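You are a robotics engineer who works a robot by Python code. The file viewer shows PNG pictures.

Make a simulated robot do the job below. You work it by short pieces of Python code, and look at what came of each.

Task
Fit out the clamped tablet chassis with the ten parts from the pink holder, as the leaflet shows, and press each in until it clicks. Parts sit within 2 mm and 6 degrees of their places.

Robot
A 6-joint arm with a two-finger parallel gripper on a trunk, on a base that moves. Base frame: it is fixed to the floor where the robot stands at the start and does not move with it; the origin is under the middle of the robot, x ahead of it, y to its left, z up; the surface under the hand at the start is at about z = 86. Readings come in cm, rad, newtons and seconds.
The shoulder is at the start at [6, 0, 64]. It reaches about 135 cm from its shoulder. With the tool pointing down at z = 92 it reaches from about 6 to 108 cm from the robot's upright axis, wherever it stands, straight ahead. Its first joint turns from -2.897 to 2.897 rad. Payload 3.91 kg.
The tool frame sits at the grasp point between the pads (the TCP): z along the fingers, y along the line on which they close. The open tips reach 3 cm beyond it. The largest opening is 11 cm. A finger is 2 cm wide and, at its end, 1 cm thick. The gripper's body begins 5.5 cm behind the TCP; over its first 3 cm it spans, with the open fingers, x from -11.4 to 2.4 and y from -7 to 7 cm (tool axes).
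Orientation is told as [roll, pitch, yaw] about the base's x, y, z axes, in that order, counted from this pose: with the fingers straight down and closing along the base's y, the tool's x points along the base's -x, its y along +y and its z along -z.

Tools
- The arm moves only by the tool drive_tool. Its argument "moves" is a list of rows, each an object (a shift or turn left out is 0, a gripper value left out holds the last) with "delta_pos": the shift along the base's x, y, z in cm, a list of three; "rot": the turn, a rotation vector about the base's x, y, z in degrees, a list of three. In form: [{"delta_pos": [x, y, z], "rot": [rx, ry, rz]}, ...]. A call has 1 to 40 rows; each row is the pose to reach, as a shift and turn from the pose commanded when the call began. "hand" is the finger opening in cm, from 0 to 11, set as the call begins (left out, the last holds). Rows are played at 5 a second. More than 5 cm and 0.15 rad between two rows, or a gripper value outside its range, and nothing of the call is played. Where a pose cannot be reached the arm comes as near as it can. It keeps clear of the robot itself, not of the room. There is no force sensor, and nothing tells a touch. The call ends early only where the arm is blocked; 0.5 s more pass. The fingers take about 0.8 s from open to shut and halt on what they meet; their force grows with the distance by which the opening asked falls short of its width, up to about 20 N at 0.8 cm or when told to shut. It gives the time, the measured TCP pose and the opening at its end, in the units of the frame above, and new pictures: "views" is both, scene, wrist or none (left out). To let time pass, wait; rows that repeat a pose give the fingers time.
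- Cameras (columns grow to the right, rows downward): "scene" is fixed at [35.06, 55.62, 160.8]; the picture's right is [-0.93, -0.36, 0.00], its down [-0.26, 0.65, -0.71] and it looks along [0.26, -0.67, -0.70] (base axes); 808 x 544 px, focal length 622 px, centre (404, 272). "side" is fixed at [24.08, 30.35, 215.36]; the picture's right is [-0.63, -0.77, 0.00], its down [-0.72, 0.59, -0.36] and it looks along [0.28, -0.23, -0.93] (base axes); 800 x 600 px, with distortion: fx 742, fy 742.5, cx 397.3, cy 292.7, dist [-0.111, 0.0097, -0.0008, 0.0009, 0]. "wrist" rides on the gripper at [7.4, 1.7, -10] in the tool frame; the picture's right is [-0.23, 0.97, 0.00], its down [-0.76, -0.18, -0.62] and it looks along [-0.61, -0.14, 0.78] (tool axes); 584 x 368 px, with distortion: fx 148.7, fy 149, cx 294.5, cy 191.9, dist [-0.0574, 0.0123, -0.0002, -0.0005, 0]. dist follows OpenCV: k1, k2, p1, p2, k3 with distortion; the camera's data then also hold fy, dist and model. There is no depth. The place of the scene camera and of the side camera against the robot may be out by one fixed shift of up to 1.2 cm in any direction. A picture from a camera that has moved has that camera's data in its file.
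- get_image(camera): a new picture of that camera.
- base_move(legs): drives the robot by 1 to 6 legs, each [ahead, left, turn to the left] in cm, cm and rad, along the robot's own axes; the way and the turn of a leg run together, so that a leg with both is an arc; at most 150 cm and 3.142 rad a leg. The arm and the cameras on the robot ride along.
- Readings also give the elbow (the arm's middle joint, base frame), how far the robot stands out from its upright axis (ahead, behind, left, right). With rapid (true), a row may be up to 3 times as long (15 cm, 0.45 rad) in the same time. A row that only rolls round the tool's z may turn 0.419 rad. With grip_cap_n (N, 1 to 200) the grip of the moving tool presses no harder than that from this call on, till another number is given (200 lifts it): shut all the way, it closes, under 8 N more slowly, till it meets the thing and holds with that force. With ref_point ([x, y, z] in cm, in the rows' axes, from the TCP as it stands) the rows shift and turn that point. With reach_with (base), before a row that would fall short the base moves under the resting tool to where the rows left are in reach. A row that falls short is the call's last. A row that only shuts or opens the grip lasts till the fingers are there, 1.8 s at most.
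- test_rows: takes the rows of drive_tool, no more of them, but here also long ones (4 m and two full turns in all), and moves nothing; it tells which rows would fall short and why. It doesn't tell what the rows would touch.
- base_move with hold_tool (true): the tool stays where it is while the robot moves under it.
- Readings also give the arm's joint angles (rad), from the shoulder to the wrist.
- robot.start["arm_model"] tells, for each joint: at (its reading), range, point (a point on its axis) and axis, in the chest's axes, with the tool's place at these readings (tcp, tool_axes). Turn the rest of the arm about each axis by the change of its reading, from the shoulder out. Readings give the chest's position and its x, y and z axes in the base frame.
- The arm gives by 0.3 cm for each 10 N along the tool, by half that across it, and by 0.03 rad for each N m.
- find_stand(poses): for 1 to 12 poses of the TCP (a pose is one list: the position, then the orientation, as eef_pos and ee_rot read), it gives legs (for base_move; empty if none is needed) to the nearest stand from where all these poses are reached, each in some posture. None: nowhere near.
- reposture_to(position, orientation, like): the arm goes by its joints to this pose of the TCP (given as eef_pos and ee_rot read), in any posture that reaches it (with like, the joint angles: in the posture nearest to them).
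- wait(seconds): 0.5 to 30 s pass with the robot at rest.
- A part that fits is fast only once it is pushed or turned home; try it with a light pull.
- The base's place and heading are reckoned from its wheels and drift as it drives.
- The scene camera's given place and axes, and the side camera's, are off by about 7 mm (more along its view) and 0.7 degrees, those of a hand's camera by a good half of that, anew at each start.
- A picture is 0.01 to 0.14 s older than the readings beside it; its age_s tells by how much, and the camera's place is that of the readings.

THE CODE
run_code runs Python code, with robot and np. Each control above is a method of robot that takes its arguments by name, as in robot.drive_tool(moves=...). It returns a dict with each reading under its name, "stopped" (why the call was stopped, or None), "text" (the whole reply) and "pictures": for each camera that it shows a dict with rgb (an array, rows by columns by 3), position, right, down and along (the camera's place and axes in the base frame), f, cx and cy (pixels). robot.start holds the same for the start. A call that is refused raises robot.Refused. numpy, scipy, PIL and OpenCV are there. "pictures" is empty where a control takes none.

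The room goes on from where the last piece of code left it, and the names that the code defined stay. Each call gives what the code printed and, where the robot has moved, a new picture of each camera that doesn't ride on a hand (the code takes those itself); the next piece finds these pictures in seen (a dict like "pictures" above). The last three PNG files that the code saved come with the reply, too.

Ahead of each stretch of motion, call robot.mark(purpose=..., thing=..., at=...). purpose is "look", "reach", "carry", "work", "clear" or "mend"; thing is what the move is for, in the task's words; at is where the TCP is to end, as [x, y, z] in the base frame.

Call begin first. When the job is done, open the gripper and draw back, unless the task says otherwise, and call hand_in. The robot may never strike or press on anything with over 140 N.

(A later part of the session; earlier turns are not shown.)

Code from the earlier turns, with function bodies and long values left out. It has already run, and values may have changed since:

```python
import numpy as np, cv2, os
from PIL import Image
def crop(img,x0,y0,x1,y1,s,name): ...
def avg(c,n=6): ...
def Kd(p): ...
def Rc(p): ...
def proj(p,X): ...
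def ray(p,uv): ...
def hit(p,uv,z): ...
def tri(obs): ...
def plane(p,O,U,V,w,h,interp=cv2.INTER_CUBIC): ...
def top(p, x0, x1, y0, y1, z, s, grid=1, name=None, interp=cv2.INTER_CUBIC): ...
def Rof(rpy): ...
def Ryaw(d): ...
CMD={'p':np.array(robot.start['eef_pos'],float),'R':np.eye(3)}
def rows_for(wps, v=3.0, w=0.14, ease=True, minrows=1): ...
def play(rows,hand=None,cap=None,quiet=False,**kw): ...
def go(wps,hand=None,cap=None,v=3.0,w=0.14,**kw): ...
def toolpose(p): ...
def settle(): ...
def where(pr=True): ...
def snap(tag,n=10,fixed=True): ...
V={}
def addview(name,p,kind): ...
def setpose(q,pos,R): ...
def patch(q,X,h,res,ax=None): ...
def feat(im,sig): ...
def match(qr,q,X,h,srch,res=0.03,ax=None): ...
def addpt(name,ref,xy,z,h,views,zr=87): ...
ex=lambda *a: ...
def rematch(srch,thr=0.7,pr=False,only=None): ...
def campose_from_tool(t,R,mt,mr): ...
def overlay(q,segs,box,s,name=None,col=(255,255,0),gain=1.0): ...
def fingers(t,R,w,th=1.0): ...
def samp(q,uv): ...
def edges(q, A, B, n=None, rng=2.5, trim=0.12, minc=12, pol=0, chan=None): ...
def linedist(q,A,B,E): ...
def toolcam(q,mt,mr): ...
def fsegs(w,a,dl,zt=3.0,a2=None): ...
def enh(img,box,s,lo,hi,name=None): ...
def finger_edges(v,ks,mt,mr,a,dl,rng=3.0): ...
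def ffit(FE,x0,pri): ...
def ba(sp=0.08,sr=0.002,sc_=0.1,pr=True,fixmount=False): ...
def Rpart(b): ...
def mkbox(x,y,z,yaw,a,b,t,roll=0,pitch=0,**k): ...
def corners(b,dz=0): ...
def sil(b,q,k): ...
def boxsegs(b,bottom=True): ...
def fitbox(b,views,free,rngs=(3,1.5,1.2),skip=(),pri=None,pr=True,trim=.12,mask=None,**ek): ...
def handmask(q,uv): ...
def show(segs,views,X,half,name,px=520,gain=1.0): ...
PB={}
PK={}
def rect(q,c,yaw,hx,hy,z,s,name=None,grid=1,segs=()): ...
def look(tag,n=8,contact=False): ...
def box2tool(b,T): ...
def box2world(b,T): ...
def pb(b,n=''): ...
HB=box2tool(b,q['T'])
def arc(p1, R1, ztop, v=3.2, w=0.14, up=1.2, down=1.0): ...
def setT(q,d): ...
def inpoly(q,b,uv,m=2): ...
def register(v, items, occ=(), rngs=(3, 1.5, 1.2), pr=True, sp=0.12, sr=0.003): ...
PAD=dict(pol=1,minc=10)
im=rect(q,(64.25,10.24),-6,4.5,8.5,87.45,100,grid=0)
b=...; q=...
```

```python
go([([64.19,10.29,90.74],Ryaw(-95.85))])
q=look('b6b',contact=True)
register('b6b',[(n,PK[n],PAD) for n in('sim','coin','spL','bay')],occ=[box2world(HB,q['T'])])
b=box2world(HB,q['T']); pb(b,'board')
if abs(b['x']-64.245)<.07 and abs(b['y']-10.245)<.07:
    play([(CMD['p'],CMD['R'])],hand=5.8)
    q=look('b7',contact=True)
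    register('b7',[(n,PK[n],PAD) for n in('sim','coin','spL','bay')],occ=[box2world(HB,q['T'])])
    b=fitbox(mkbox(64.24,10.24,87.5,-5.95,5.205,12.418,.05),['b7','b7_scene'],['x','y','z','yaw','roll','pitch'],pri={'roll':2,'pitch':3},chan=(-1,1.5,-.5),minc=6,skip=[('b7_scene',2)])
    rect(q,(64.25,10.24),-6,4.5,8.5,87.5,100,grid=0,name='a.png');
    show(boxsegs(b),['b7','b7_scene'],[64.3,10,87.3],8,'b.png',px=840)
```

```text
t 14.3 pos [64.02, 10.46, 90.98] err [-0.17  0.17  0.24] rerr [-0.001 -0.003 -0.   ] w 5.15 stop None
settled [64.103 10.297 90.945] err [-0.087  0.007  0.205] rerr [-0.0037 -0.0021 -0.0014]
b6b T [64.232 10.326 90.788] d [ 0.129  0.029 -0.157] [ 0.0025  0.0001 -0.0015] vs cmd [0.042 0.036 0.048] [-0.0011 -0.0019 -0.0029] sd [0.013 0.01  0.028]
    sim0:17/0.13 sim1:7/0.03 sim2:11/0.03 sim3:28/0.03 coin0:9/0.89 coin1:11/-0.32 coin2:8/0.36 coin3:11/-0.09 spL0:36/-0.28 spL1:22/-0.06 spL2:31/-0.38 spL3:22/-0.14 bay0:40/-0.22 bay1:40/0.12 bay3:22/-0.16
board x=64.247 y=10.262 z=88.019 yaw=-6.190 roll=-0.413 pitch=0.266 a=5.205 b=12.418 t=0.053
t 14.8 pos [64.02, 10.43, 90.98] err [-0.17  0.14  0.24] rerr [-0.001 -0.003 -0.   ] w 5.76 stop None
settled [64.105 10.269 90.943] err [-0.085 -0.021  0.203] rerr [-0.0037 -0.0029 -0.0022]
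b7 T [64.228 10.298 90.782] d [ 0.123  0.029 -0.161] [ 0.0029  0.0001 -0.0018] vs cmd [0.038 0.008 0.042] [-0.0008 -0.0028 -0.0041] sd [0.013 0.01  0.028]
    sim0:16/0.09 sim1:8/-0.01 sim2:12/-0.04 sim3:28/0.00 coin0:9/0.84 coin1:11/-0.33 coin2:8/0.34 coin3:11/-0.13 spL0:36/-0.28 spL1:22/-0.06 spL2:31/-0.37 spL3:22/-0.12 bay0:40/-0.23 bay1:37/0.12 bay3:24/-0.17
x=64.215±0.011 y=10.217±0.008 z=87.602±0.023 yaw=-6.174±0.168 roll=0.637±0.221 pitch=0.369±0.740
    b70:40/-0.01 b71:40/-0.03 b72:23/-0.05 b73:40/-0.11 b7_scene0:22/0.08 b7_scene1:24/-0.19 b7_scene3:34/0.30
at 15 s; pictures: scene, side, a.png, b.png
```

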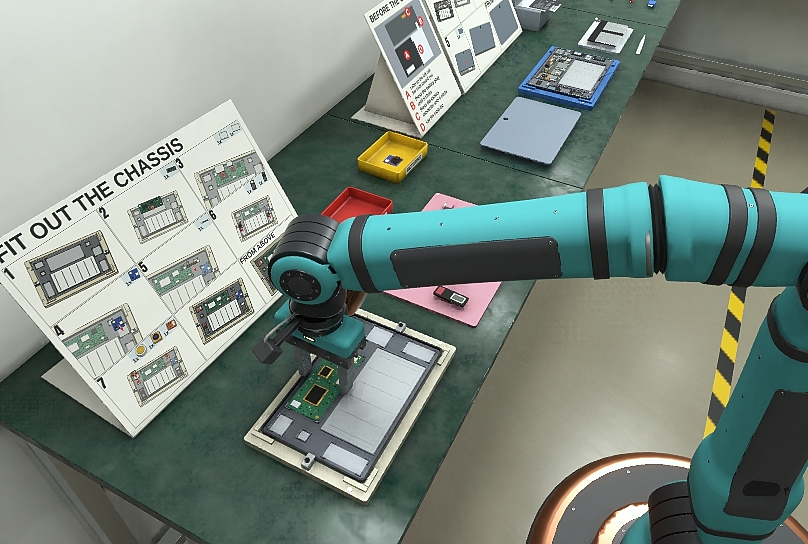

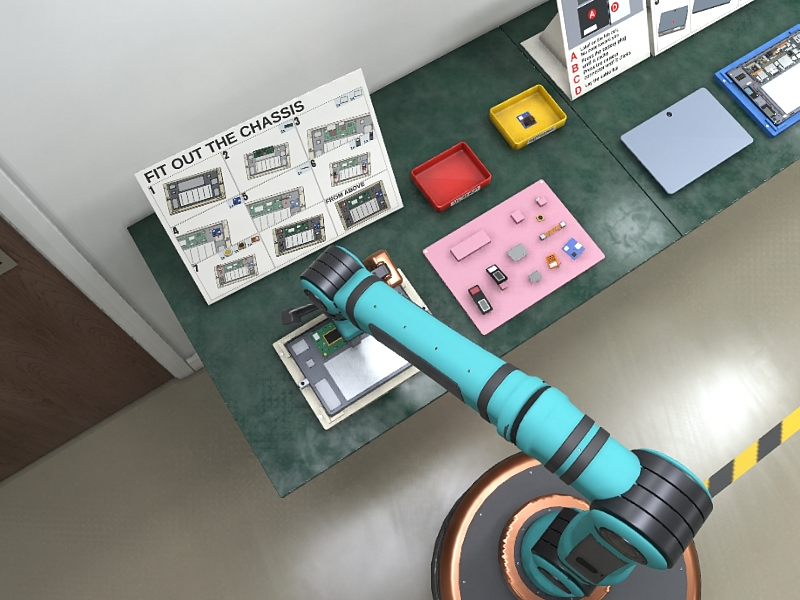

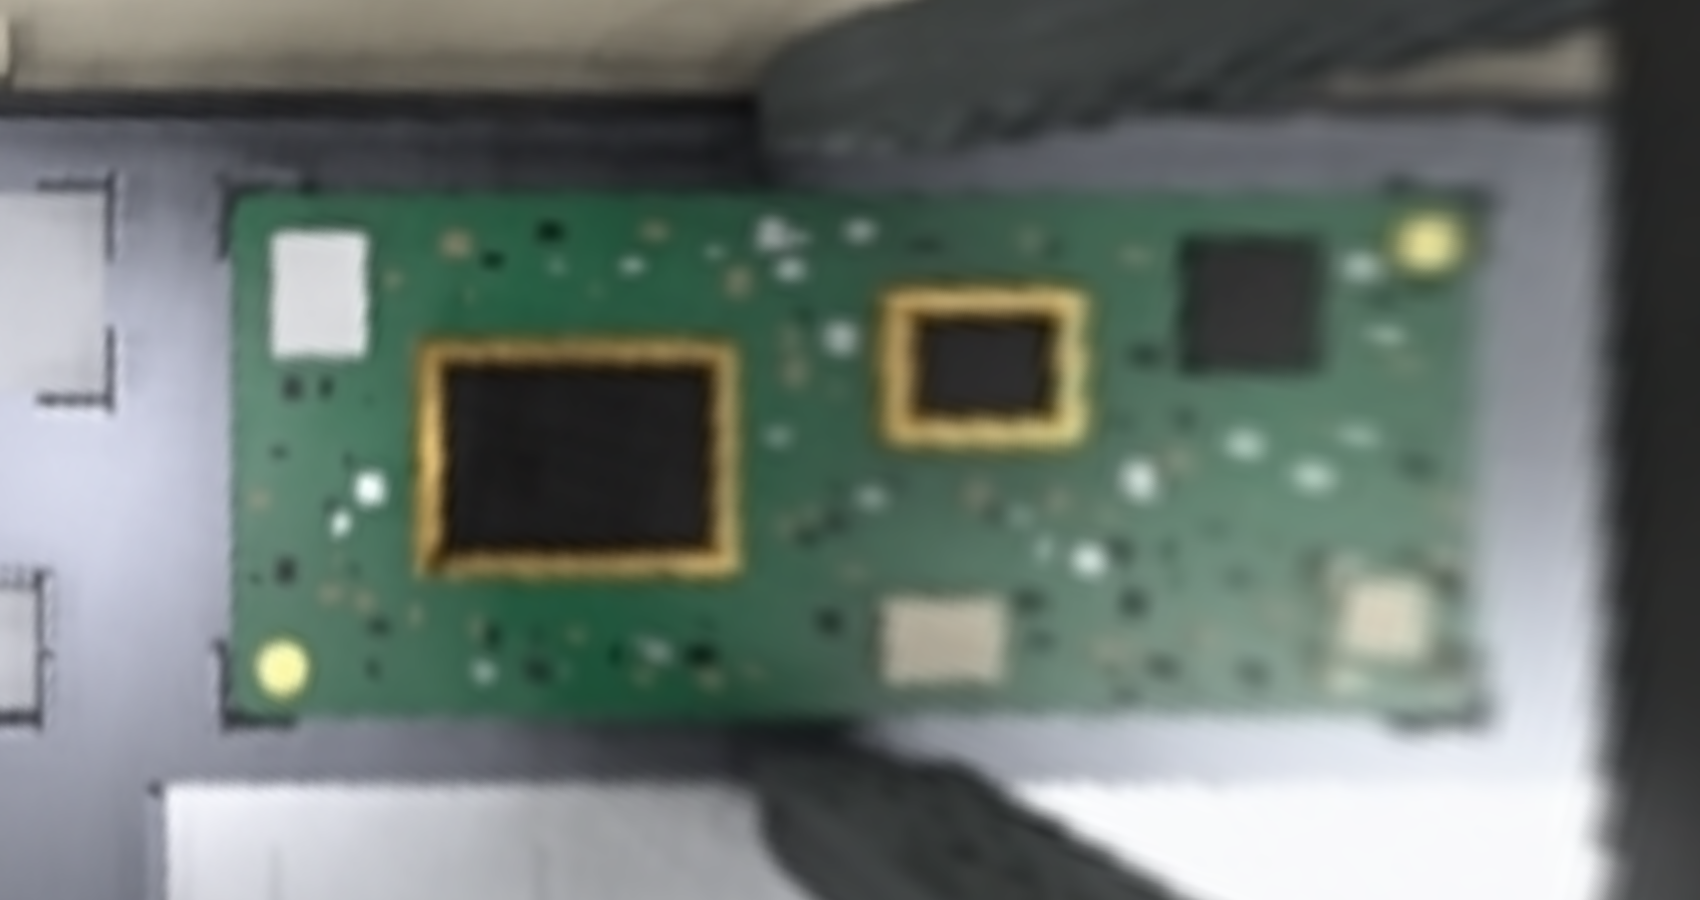

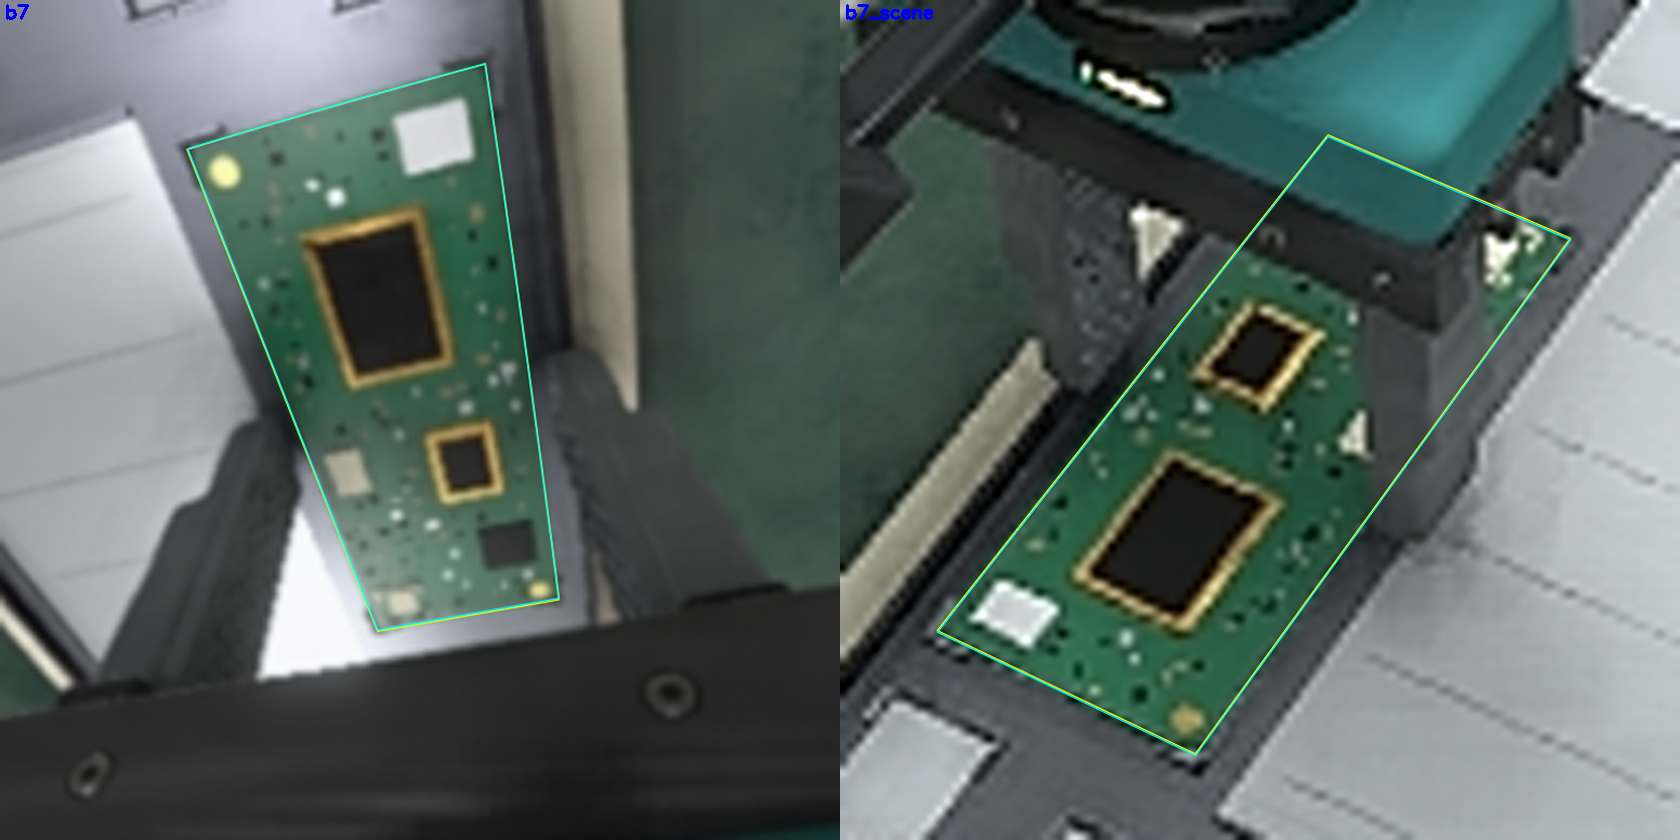

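```python
B7=b
def zshift(qa,qb,X,h,srch=.4):
    # shift of a patch between two pictures of one fixed camera, told as a drop in z (and a rest)
    uv,c=match(qa,qb,np.array(X,float),h,srch,res=.02)
    if uv is None: return None
    d=uv-proj(qa,X); g=proj(qa,np.array(X)+[0,0,1.])-proj(qa,X)
    return round(float(d@g/(g@g)),3),round(float(np.cross(g,d)/np.linalg.norm(g)*.14),3),round(float(c),2)
def onb(b,u,v,dz=0): return np.array([b['x'],b['y'],b['z']])+Rpart(b)@[u,v,dz]
robot.mark(purpose='work',thing='main board',at=[64.3,10.95,90.5])
go([([64.28,10.95,91.1],Ryaw(-95.85))],hand=3.3)
for i,z in enumerate([90.25,89.85]):
    go([([64.28,10.95,z],Ryaw(-95.85))],v=.5)
    q=look(f'b8{i}',contact=True)
    register(q['tag'],[(n,PK[n],PAD) for n in('sim','coin','spL','bay')],occ=[B7])
    print([zshift(V['b7_scene'],V[q['tag']+'_scene'],onb(B7,*uv),h) for uv,h in[((1.5,5.3),.8),((-2,5.5),.6),((0,3.6),1.2)]])
    b=fitbox(B7,[q['tag']],['x','y','z','yaw','roll','pitch'],pri={'roll':2,'pitch':1},chan=(-1,1.5,-.5),minc=6)
rect(q,(64.25,10.24),-6,4.5,8.5,87.5,100,grid=0,name='a.png');
```

```text
t 15.7 pos [63.99, 11.08, 91.3] err [-0.29  0.13  0.2 ] rerr [ 0.003  0.001 -0.002] w 4.19 stop None
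t 16.5 pos [64.15, 11.12, 90.86] err [-0.13  0.17  0.61] rerr [-0.001  0.002 -0.001] w 3.36 stop None
settled [64.14  10.878 90.768] err [-0.14  -0.072  0.518] rerr [-0.0016  0.0012 -0.0014]
b80 T [64.175 10.963 90.606] d [ 0.034  0.085 -0.161] [ 0.0024  0.0009 -0.0023] vs cmd [-0.105  0.013  0.356] [ 0.0008  0.0021 -0.0037] sd [0.012 0.01  0.027]
    sim0:10/0.22 sim1:6/0.02 sim2:14/0.06 sim3:27/-0.01 coin0:9/0.83 coin1:11/-0.42 coin2:8/0.53 coin3:11/-0.10 spL0:34/-0.27 spL1:20/-0.05 spL2:30/-0.32 spL3:21/-0.06 bay0:40/-0.22 bay1:40/0.09 bay3:11/-0.15
[(-0.096, 0.01, 0.97), (-0.069, -0.01, 0.92), (-0.114, -0.003, 0.95)]
x=64.194±0.013 y=10.194±0.010 z=87.360±0.033 yaw=-6.034±0.177 roll=0.547±0.300 pitch=0.089±0.806
    b800:40/-0.01 b801:22/-0.01 b802:15/0.01 b803:13/-0.00
t 16.9 pos [64.15, 11.12, 90.83] err [-0.13  0.17  0.98] rerr [-0.001  0.002 -0.001] w 3.36 stop None
settled [64.138 10.881 90.746] err [-0.142 -0.069  0.896] rerr [-0.0014  0.0012 -0.0018]
b81 T [64.177 10.962 90.584] d [ 0.039  0.08  -0.162] [ 0.0024  0.0007 -0.0021] vs cmd [-0.103  0.012  0.734] [ 0.0011  0.0019 -0.0038] sd [0.012 0.01  0.027]
    sim0:12/0.17 sim1:7/0.03 sim2:14/0.01 sim3:27/-0.01 coin0:9/0.83 coin1:11/-0.40 coin2:8/0.51 coin3:11/-0.14 spL0:34/-0.28 spL1:20/-0.04 spL2:31/-0.32 spL3:21/-0.03 bay0:40/-0.21 bay1:40/0.10 bay3:12/-0.19
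[(-0.115, 0.02, 0.97), (-0.084, -0.014, 0.92), (-0.127, -0.002, 0.94)]
x=64.192±0.014 y=10.195±0.011 z=87.364±0.033 yaw=-6.129±0.189 roll=0.578±0.296 pitch=0.105±0.798
    b810:40/-0.02 b811:22/-0.00 b812:11/-0.04 b813:12/-0.00
at 17 s; pictures: scene, side, a.png
```

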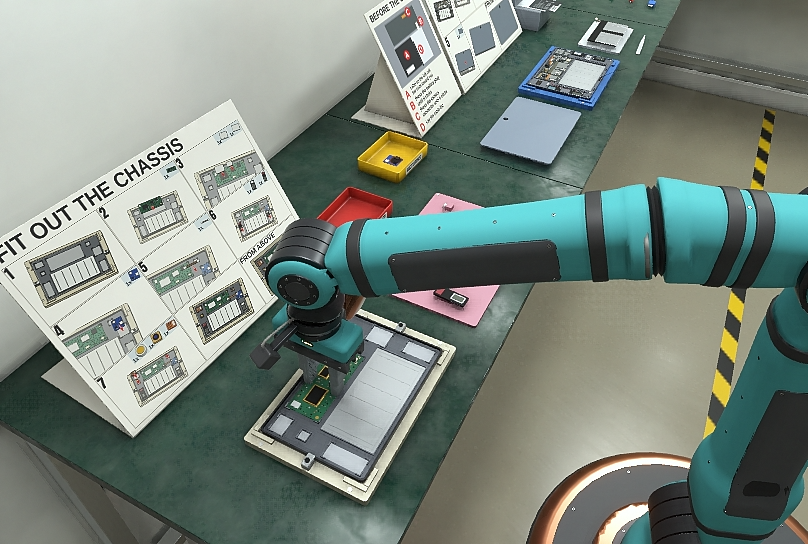

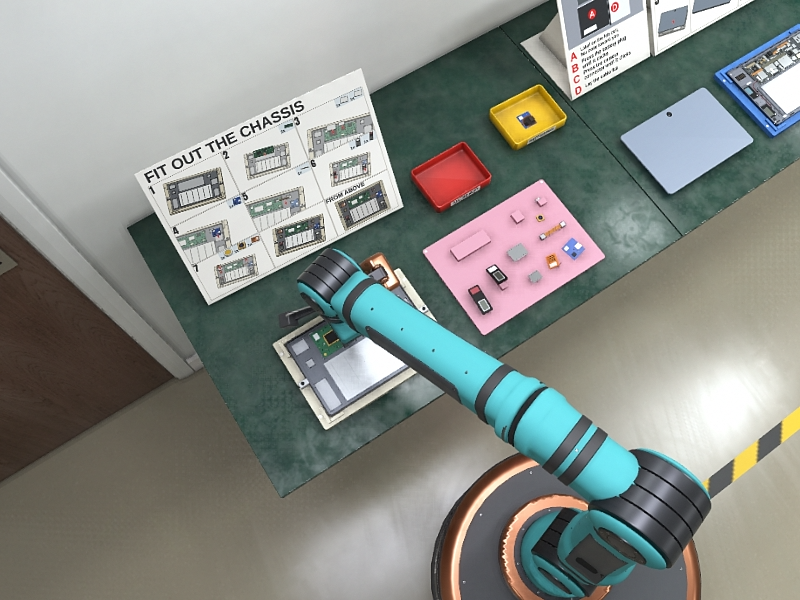

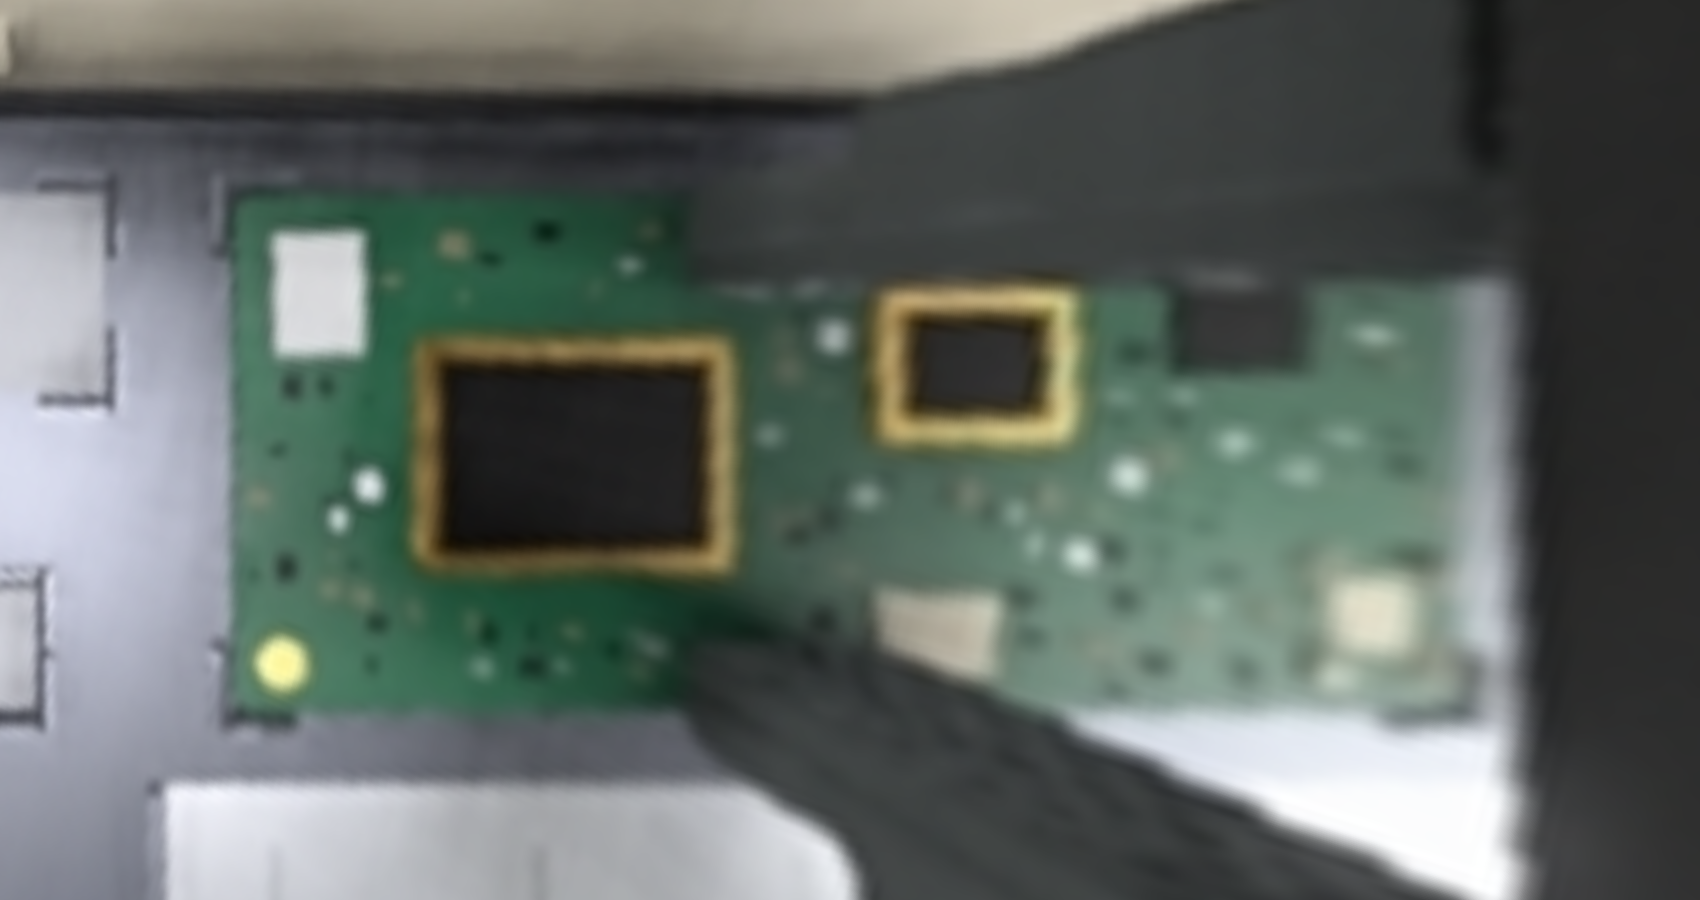

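```python
robot.mark(purpose='clear',thing='main board',at=[64.2,10.5,93])
go([([64.28,10.95,91.2],Ryaw(-95.85)),([63.8,9.5,93.5],Ryaw(-95.85))],v=1.6)
q=look('b9')
register(q['tag'],[(n,PK[n],PAD) for n in('sim','coin','spL','bay')],occ=[B7])
print([zshift(V['b7_scene'],V[q['tag']+'_scene'],onb(B7,*uv),h) for uv,h in[((1.5,5.3),.8),((-2,5.5),.6),((0,3.6),1.2)]])
b=fitbox(dict(B7,z=87.5),[q['tag'],'b9_scene'],['x','y','z','yaw','roll','pitch'],pri={'roll':2,'pitch':1},chan=(-1,1.5,-.5),minc=6,skip=[('b9_scene',2)])
rect(q,(64.25,10.24),-6,4.5,8.5,87.5,100,grid=0,name='a.png');
crop(q['rgb'],0,0,584,368,3,'b.png')
```

```text
t 17.9 pos [63.49, 9.7, 93.64] err [-0.31  0.2   0.14] rerr [-0.001  0.002 -0.001] w 3.37 stop None
settled [63.553  9.529 93.569] err [-0.247  0.029  0.069] rerr [-0.0004  0.0014 -0.0006]
b9 T [63.657  9.56  93.504] d [ 0.104  0.032 -0.065] [ 0.0015 -0.0007 -0.002 ] vs cmd [-0.143  0.06   0.004] [ 0.0011  0.0008 -0.0026] sd [0.02  0.017 0.032]
    sim0:11/-0.31 sim1:7/-0.13 sim2:13/-0.17 sim3:25/-0.06 coin0:8/0.71 coin1:10/-0.30 coin2:7/0.22 coin3:10/-0.19 spL0:31/-0.29 spL1:18/-0.00 spL2:28/-0.32 spL3:19/-0.15 bay0:40/-0.21 bay1:40/0.03 bay3:25/-0.13
[(-0.11, 0.01, 0.97), (-0.087, -0.016, 0.93), (-0.114, -0.006, 0.94)]
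x=64.223±0.012 y=10.206±0.009 z=87.449±0.026 yaw=-5.906±0.207 roll=0.769±0.241 pitch=0.537±0.704
    b90:39/-0.01 b91:40/-0.07 b92:19/-0.07 b93:24/-0.11 b9_scene0:22/0.03 b9_scene1:40/-0.31 b9_scene3:40/0.36
at 18 s; pictures: scene, side, a.png, b.png
```

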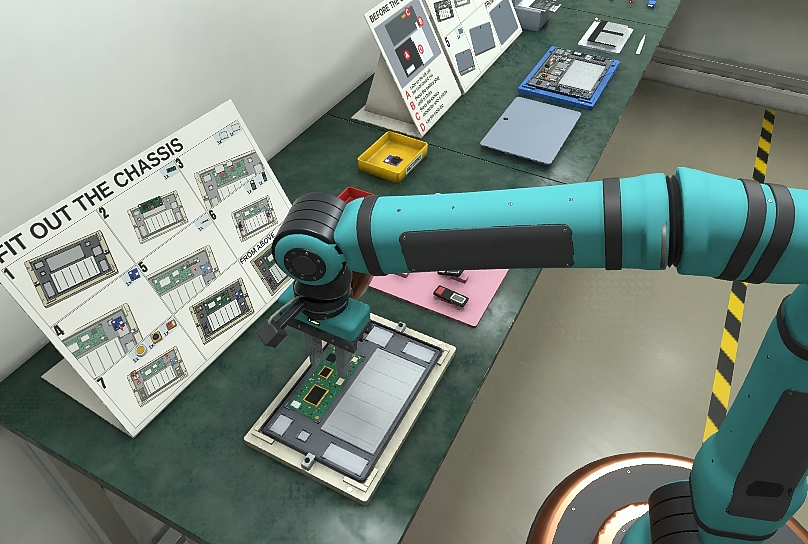

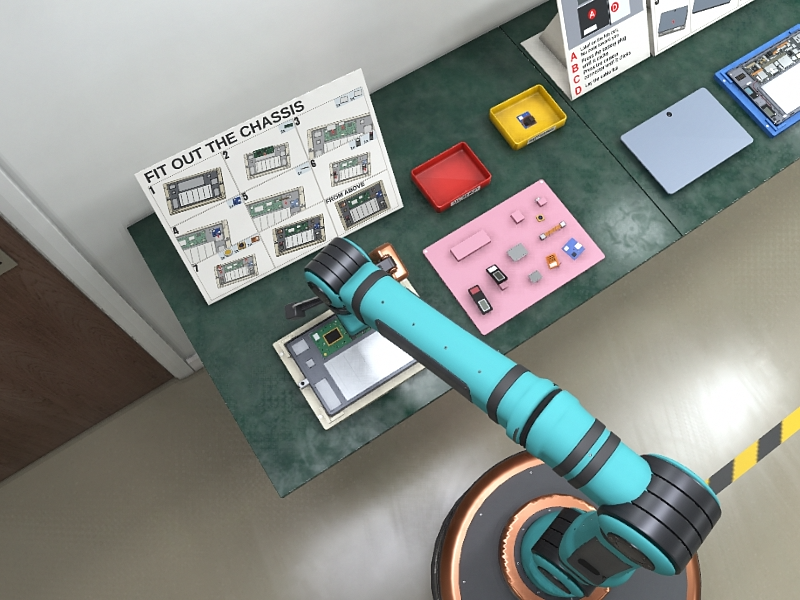

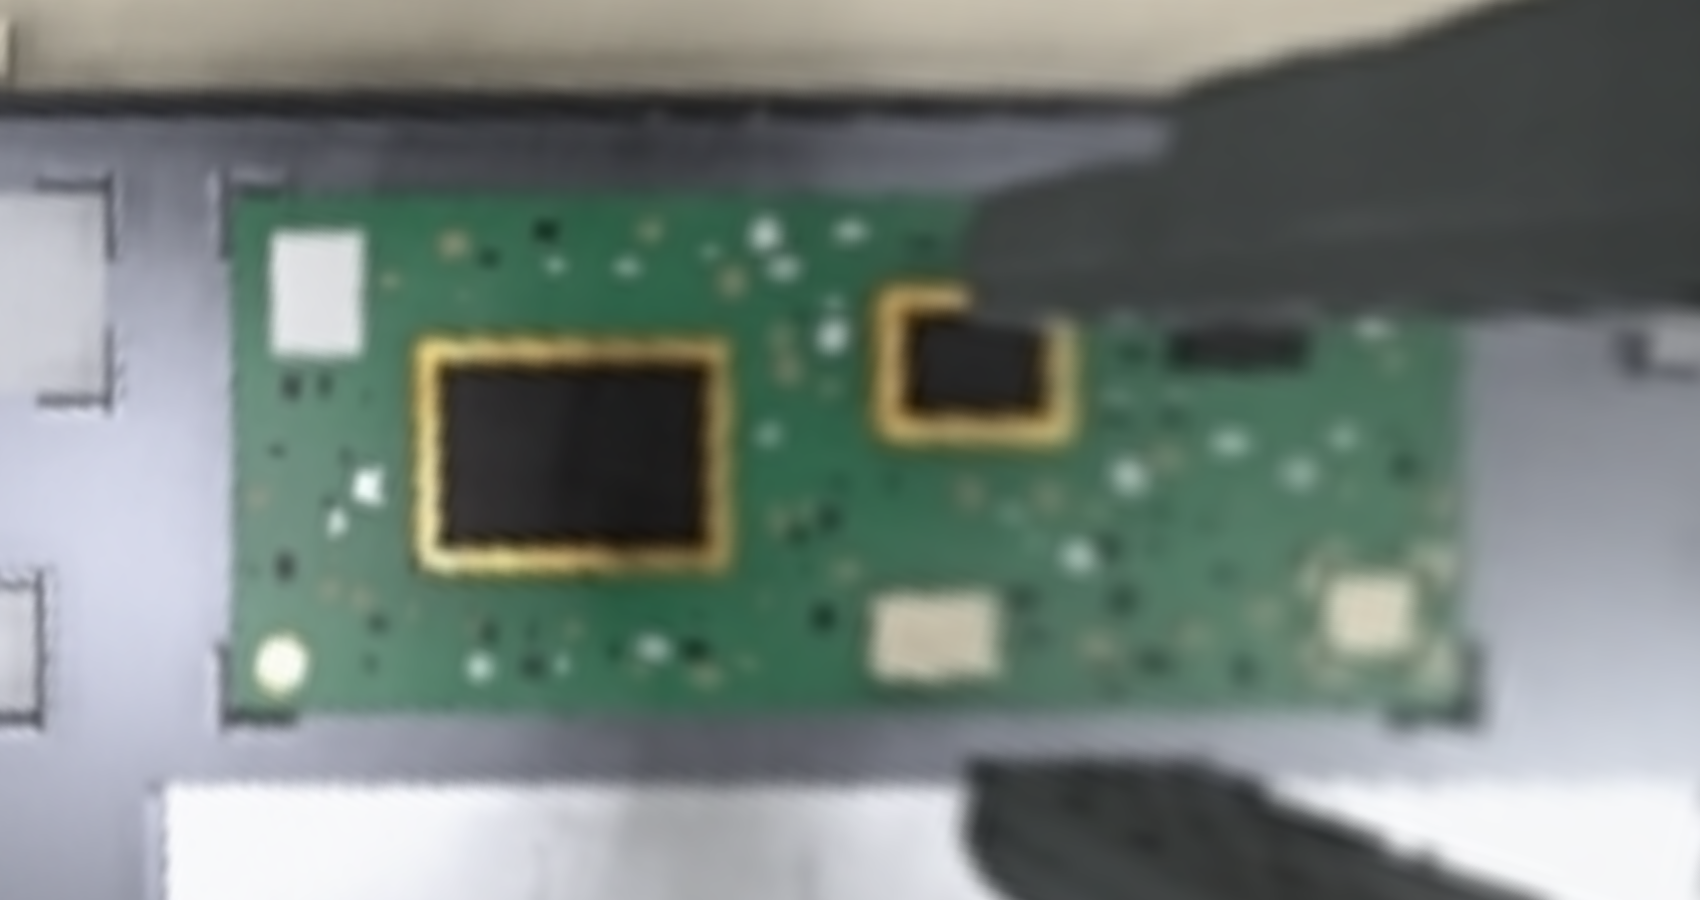

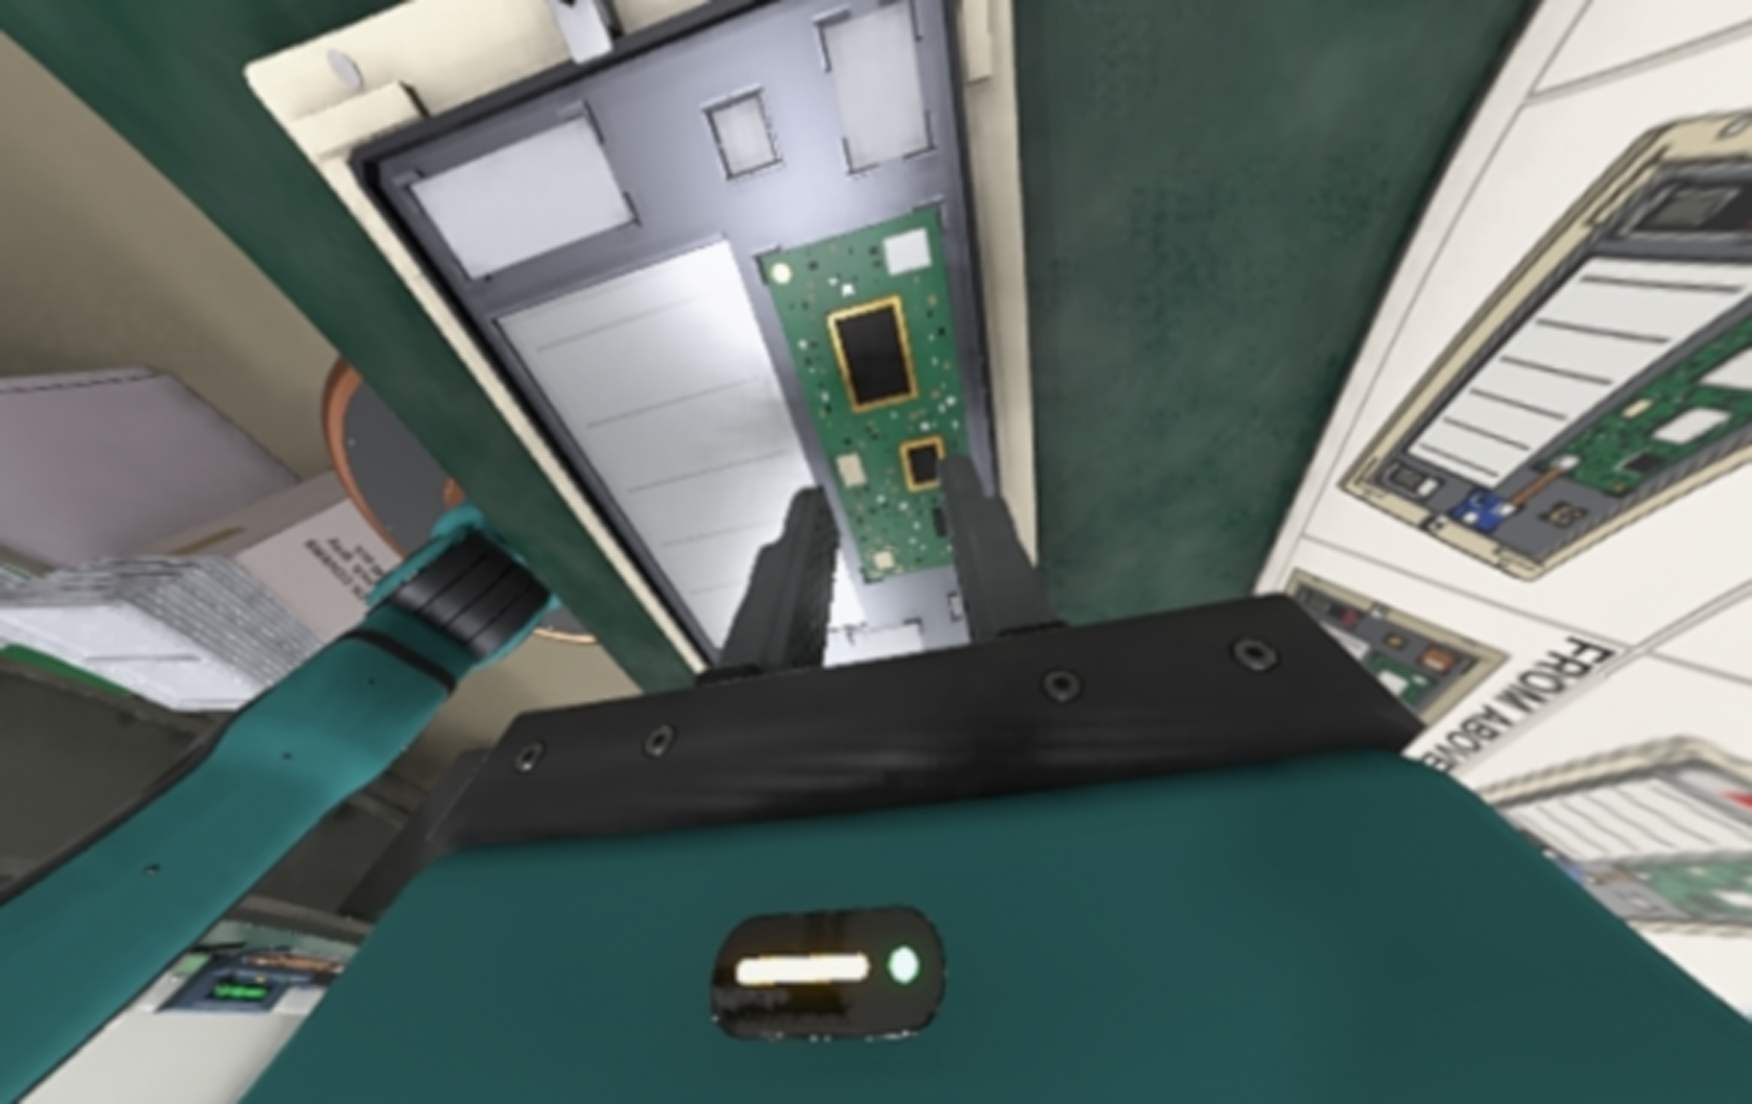

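```python
register('b1',[('bd',PB['board'],dict(chan=(1,-1,0),trim=.1))]);register('b2',[('bd',PB['board'],dict(chan=(1,-1,0),trim=.1))])
GOLD=dict(chan=(1,0,-1),pol=1)
vs=['w1','w2','w3b','b1','b2','scene']
FB=fitbox(mkbox(62.6,-15.93,87.5,-5.5,2.35,3.2,0),vs,['x','y','z','yaw','a','b'],**GOLD)
FS=fitbox(mkbox(63.07,-20.03,87.5,-5.5,1.55,2.0,0),vs,['x','y','z','yaw','a','b'],**GOLD)
CB=fitbox(mkbox(62.6,-15.93,87.5,-5.5,1.9,2.7,0),vs,['x','y','z','yaw','a','b'],pol=-1)
CS=fitbox(mkbox(63.07,-20.03,87.5,-5.5,1.05,1.5,0),vs,['x','y','z','yaw','a','b'],pol=-1)
TB0=(np.array([PB['board'][k] for k in 'xyz']),Ryaw(PB['board']['yaw']))
for x in(FB,FS,CB,CS): pb(box2tool(x,TB0))
show(boxsegs(FB)+boxsegs(FS),['b1','w2','scene'],[62.8,-17.5,87.4],4,'a.png',px=560)
PB['shB']=fitbox(mkbox(55.8,-24.4,87.45,-5.5,2.6,3.4,.2),['scene','side','start','w1','w2','w3b'],['x','y','z','yaw','a','b','t'],chan=(-1,1,0),pol=1,pri={'t':.1})
PB['shS']=fitbox(mkbox(49.9,-23.6,87.45,-5.5,1.8,2.3,.2),['scene','side','start','w1','w2'],['x','y','z','yaw','a','b','t'],chan=(-1,1,0),pol=1,pri={'t':.1})
show(boxsegs(PB['shB'])+boxsegs(PB['shS']),['scene','side','start','w1','w2','w3b'],[53,-24,87.4],5,'b.png',px=560)
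```

```text
b1 T [ 62.347 -18.651  90.326] d [ 0.097 -0.013 -0.061] [ 0.0004 -0.0001  0.    ] vs cmd [-0.003  0.039  0.126] [0.0003 0.0014 0.0012] sd [0.016 0.014 0.031]
    bd0:40/0.01 bd1:40/0.03 bd2:28/-0.01 bd3:40/0.02
b2 T [ 62.328 -18.639  90.104] d [ 0.065 -0.006 -0.107] [ 0.0008 -0.      0.0004] vs cmd [-0.022  0.061  0.184] [0.0024 0.0038 0.0024] sd [0.016 0.013 0.031]
    bd0:40/0.03 bd1:30/0.00 bd2:29/0.04 bd3:27/-0.02
x=62.584±0.005 y=-15.904±0.005 z=87.475±0.016 yaw=-5.598±0.248 a=2.414±0.009 b=3.225±0.008
    w10:9/0.35 w11:16/0.35 w12:9/0.14 w13:15/0.57 w20:14/0.07 w21:22/0.32 w22:12/-0.05 w23:21/0.31 w3b0:15/0.02 w3b1:19/0.01 w3b2:13/0.04 w3b3:20/0.09 b10:19/-0.03 b11:24/-0.12 b12:16/-0.09 b13:24/-0.15 b20:19/-0.12 b21:24/-0.10 b22:17/-0.00 b23:25/-0.14 scene0:8/0.41 scene1:9/0.36 scene2:8/0.32 scene3:9/0.33
x=63.095±0.005 y=-19.983±0.008 z=87.474±0.014 yaw=-5.337±0.439 a=1.650±0.010 b=2.077±0.009
    w10:6/0.08 w11:9/0.18 w12:5/0.11 w13:8/0.42 w20:8/-0.06 w21:11/0.15 w22:7/-0.17 w23:11/0.14 w3b0:9/-0.00 w3b1:9/0.05 w3b2:8/0.12 w3b3:9/0.17 b10:11/0.06 b11:11/-0.10 b12:10/0.03 b13:11/-0.20 b20:11/-0.01 b21:11/-0.12 b22:10/0.06 b23:11/-0.11 scene0:5/0.38 scene1:5/0.15 scene2:5/0.20 scene3:5/0.19
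x=62.592±0.004 y=-15.889±0.004 z=87.535±0.013 yaw=-5.531±0.285 a=1.876±0.008 b=2.684±0.008
    w10:7/-0.13 w11:13/-0.30 w12:7/-0.19 w13:12/-0.30 w20:10/-0.08 w21:18/-0.14 w22:10/0.00 w23:18/-0.14 w3b0:11/-0.14 w3b1:16/-0.14 w3b2:10/-0.10 w3b3:16/-0.02 b10:15/0.11 b11:20/0.15 b12:13/0.06 b13:20/0.05 b20:15/0.13 b21:20/0.19 b22:13/0.12 b23:21/0.12 scene0:6/-0.10 scene1:7/0.08 scene2:6/-0.12 scene3:7/-0.04
x=63.103±0.004 y=-19.969±0.007 z=87.518±0.014 yaw=-5.478±0.529 a=1.062±0.009 b=1.451±0.009
    w10:3/0.05 w11:6/-0.36 w12:3/0.07 w13:6/-0.21 w20:5/-0.03 w21:7/-0.18 w22:5/0.01 w23:7/-0.12 w3b0:5/-0.17 w3b1:6/-0.07 w3b2:5/-0.06 w3b3:6/-0.00 b10:7/0.05 b11:7/0.08 b12:6/0.00 b13:7/0.04 b20:7/0.02 b21:7/0.12 b22:6/0.04 b23:8/0.10 scene0:3/-0.16 scene1:3/0.00 scene2:3/-0.09 scene3:3/0.03
 x=-0.015 y=2.802 z=0.138 yaw=-0.098 roll=0.000 pitch=0.000 a=2.414 b=3.225 t=0.000
 x=0.885 y=-1.209 z=0.137 yaw=0.164 roll=0.000 pitch=0.000 a=1.650 b=2.077 t=0.000
 x=-0.009 y=2.818 z=0.198 yaw=-0.030 roll=0.000 pitch=0.000 a=1.876 b=2.684 t=0.000
 x=0.891 y=-1.195 z=0.182 yaw=0.023 roll=0.000 pitch=0.000 a=1.062 b=1.451 t=0.000
x=55.845±0.008 y=-24.493±0.010 z=87.351±0.034 yaw=-5.850±0.406 a=2.628±0.017 b=3.414±0.021 t=0.043±0.051
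    scene0:9/-0.26 scene1:8/-0.02 scene2:9/-0.24 scene3:8/-0.05 side0:8/0.18 side1:10/0.05 side2:8/-0.12 side3:10/-0.01 start0:8/-0.06 start1:10/-0.30 start2:8/0.00 start3:9/0.06 w10:11/0.14 w11:15/-0.00 w12:10/-0.05 w13:14/-0.09 w20:4/-0.05 w21:14/0.05 w22:11/0.11 w23:11/0.09
x=50.059±0.007 y=-23.720±0.009 z=87.383±0.030 yaw=-6.075±0.547 a=1.809±0.015 b=2.184±0.019 t=0.130±0.044
    scene0:6/-0.08 scene1:5/0.03 scene2:6/-0.15 scene3:5/0.00 side0:5/0.12 side1:6/0.13 side2:5/-0.25 side3:6/-0.11 start0:6/-0.24 start1:7/-0.14 start2:6/0.12 start3:7/0.01 w10:10/0.10 w11:11/-0.14 w12:9/0.11 w13:10/0.02 w20:9/-0.08 w21:10/0.16 w22:8/-0.02 w23:7/-0.01
at 18 s; pictures: a.png, b.png
```

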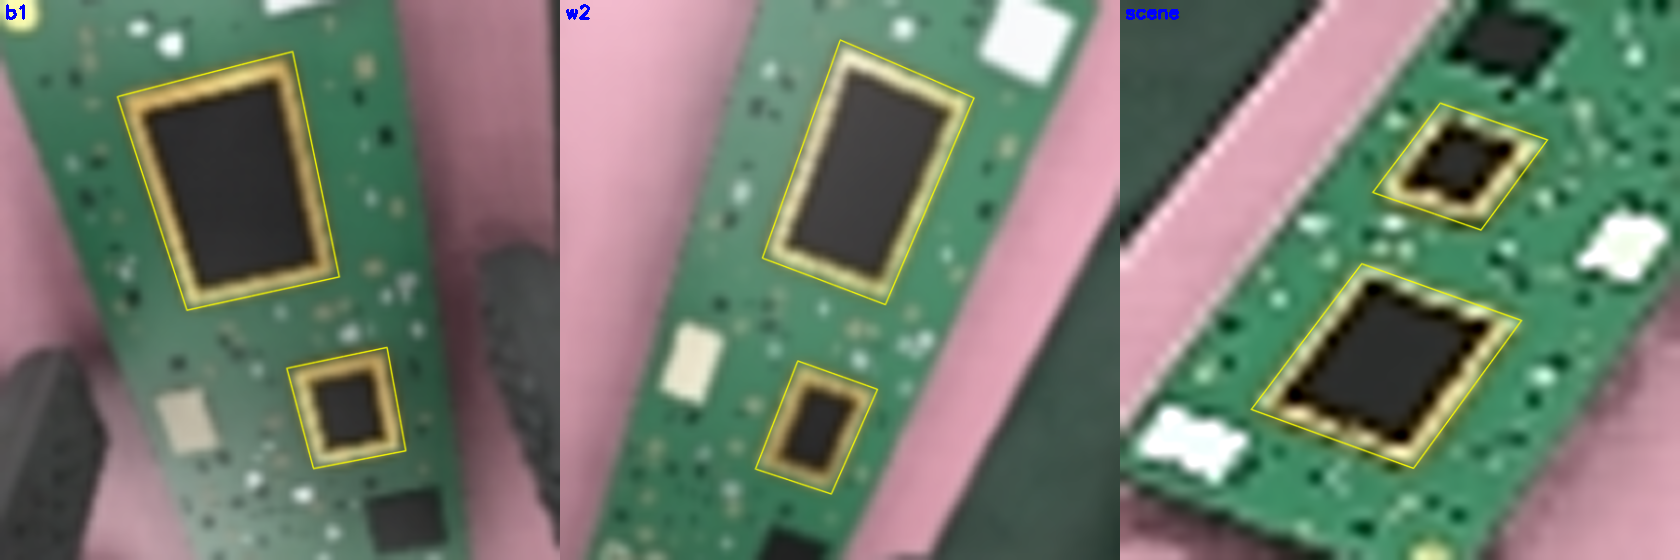

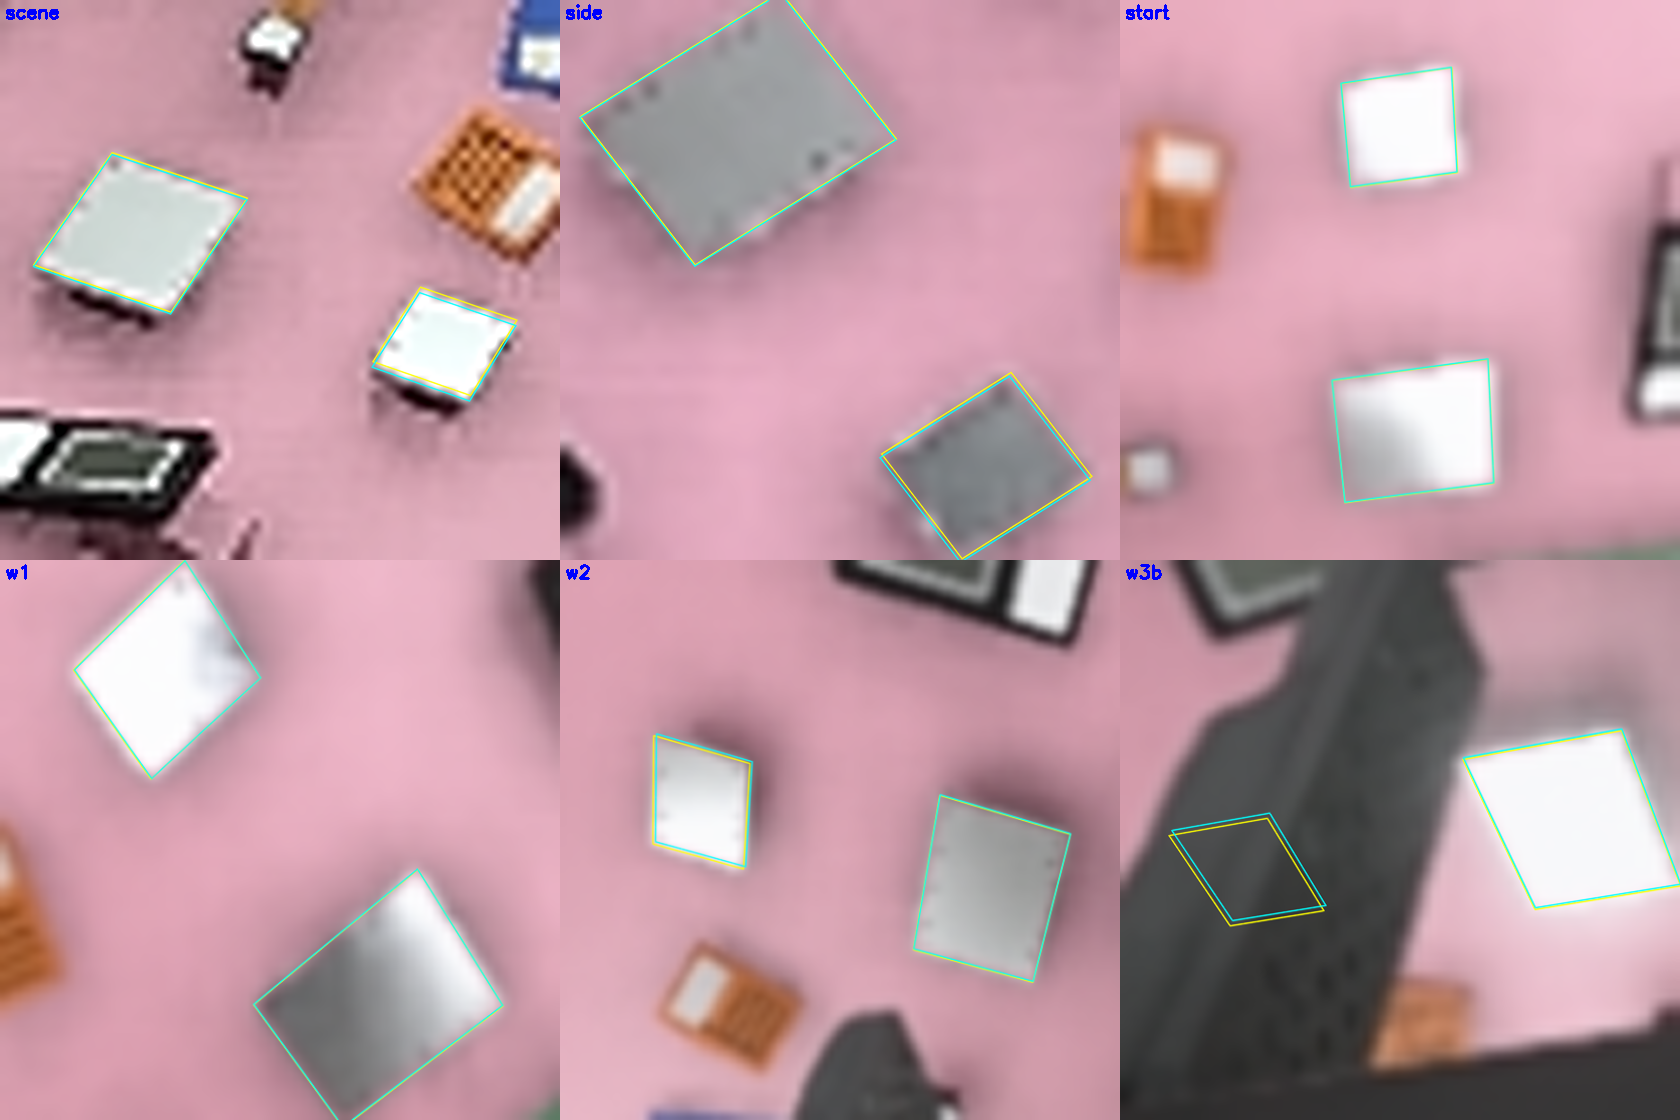

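```python
PINK=dict(chan=(1,-.7,0))
LM={}
LM['plate']=fitbox(mkbox(56.1,-24.1,86.3,-5.6,20.2,28.3,.3),['scene','side','start','w1','w2','w3b','b1'],['x','y','z','yaw','a','b','t'],chan=(1,0,0),pol=1,trim=.05,pri={'t':.1})
PB['spL']=fitbox(mkbox(53.1,-12.6,87.55,-8,5.6,2.2,.4),['scene','side','start','w1','w2','w3b','b1'],['x','y','z','yaw','a','b','t','roll','pitch'],pol=-1,pri={'t':.2})
PB['spR']=fitbox(mkbox(54.6,-18.6,87.5,-5,4.4,2.2,.4,pitch=20),['scene','side','start','w1','w2','w3b','b1'],['x','y','z','yaw','a','b','t','roll','pitch'],pol=-1,pri={'t':.05,'a':.05,'b':.05},rngs=(4,3,2,1.5,1.2))
show(boxsegs(PB['spL']),['scene','side','start','w2','w3b','b1'],[53.1,-12.6,87.4],4,'a.png',px=560)
show(boxsegs(PB['spR']),['scene','side','w1','w2','w3b','b1'],[54.6,-18.6,87.4],4,'b.png',px=560)
show([],['b9_side','b9_scene'],[58,-28,87],11,'c.png',px=840)
```

```text
x=56.240±0.005 y=-24.182±0.009 z=86.449±0.015 yaw=-5.986±0.033 a=20.408±0.016 b=29.049±0.021 t=0.152±0.043
    scene0:40/-0.13 scene1:40/-0.08 scene2:40/-0.53 scene3:40/-0.11 side0:40/0.00 side1:34/0.03 side2:7/0.49 side3:31/-0.01 start0:33/0.14 start1:37/-0.14 start2:40/0.08 start3:36/0.19 w10:28/-0.08 w11:29/0.05 w12:29/0.09 w13:34/-0.01 w20:17/0.01 w21:36/0.03 w22:14/-0.21 w23:32/-0.06 w3b0:36/0.18 w3b1:21/0.21 w3b3:20/0.09 b10:38/-0.05 b11:23/-0.06 b13:10/-0.04
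x=53.050±0.006 y=-12.535±0.005 z=87.666±0.018 yaw=-10.120±0.188 a=5.572±0.015 b=2.160±0.014 t=0.405±0.039 roll=0.003±0.749 pitch=-0.226±0.349
    scene0:16/0.12 scene1:6/-0.12 scene2:20/-0.20 scene3:6/-0.07 side0:18/0.04 side1:7/-0.07 side2:18/-0.09 side3:7/-0.01 start0:21/0.36 start1:7/-0.06 start2:20/0.09 start3:6/0.11 w10:28/0.02 w12:38/0.18 w13:13/-0.07 w20:19/0.14 w21:11/0.05 w22:40/0.36 w23:18/0.49 w3b0:31/-0.06 w3b1:14/0.05 w3b2:29/-0.17 w3b3:14/-0.03 b10:37/-0.31 b11:19/0.01 b12:34/-0.15 b13:11/-0.21
x=55.041±0.009 y=-18.318±0.008 z=87.572±0.017 yaw=-9.526±0.299 a=4.352±0.014 b=2.151±0.015 t=0.403±0.035 roll=-2.377±1.181 pitch=20.350±0.476
    scene0:13/0.22 scene1:6/0.03 scene2:13/-0.23 scene3:6/-0.06 side0:12/-0.01 side1:7/0.10 side2:12/-0.04 side3:6/0.17 start0:13/0.11 start1:6/-0.27 start2:12/0.03 start3:6/0.51 w10:21/-0.41 w11:12/-0.08 w12:20/-0.03 w13:10/0.07 w20:25/-0.35 w21:14/-0.02 w22:24/0.07 w23:12/-0.15 w3b0:22/0.02 w3b1:10/0.07 w3b2:4/0.02 w3b3:10/-0.01 b10:20/0.19 b11:12/0.12 b12:9/-0.05
at 18 s; pictures: a.png, b.png, c.png
```

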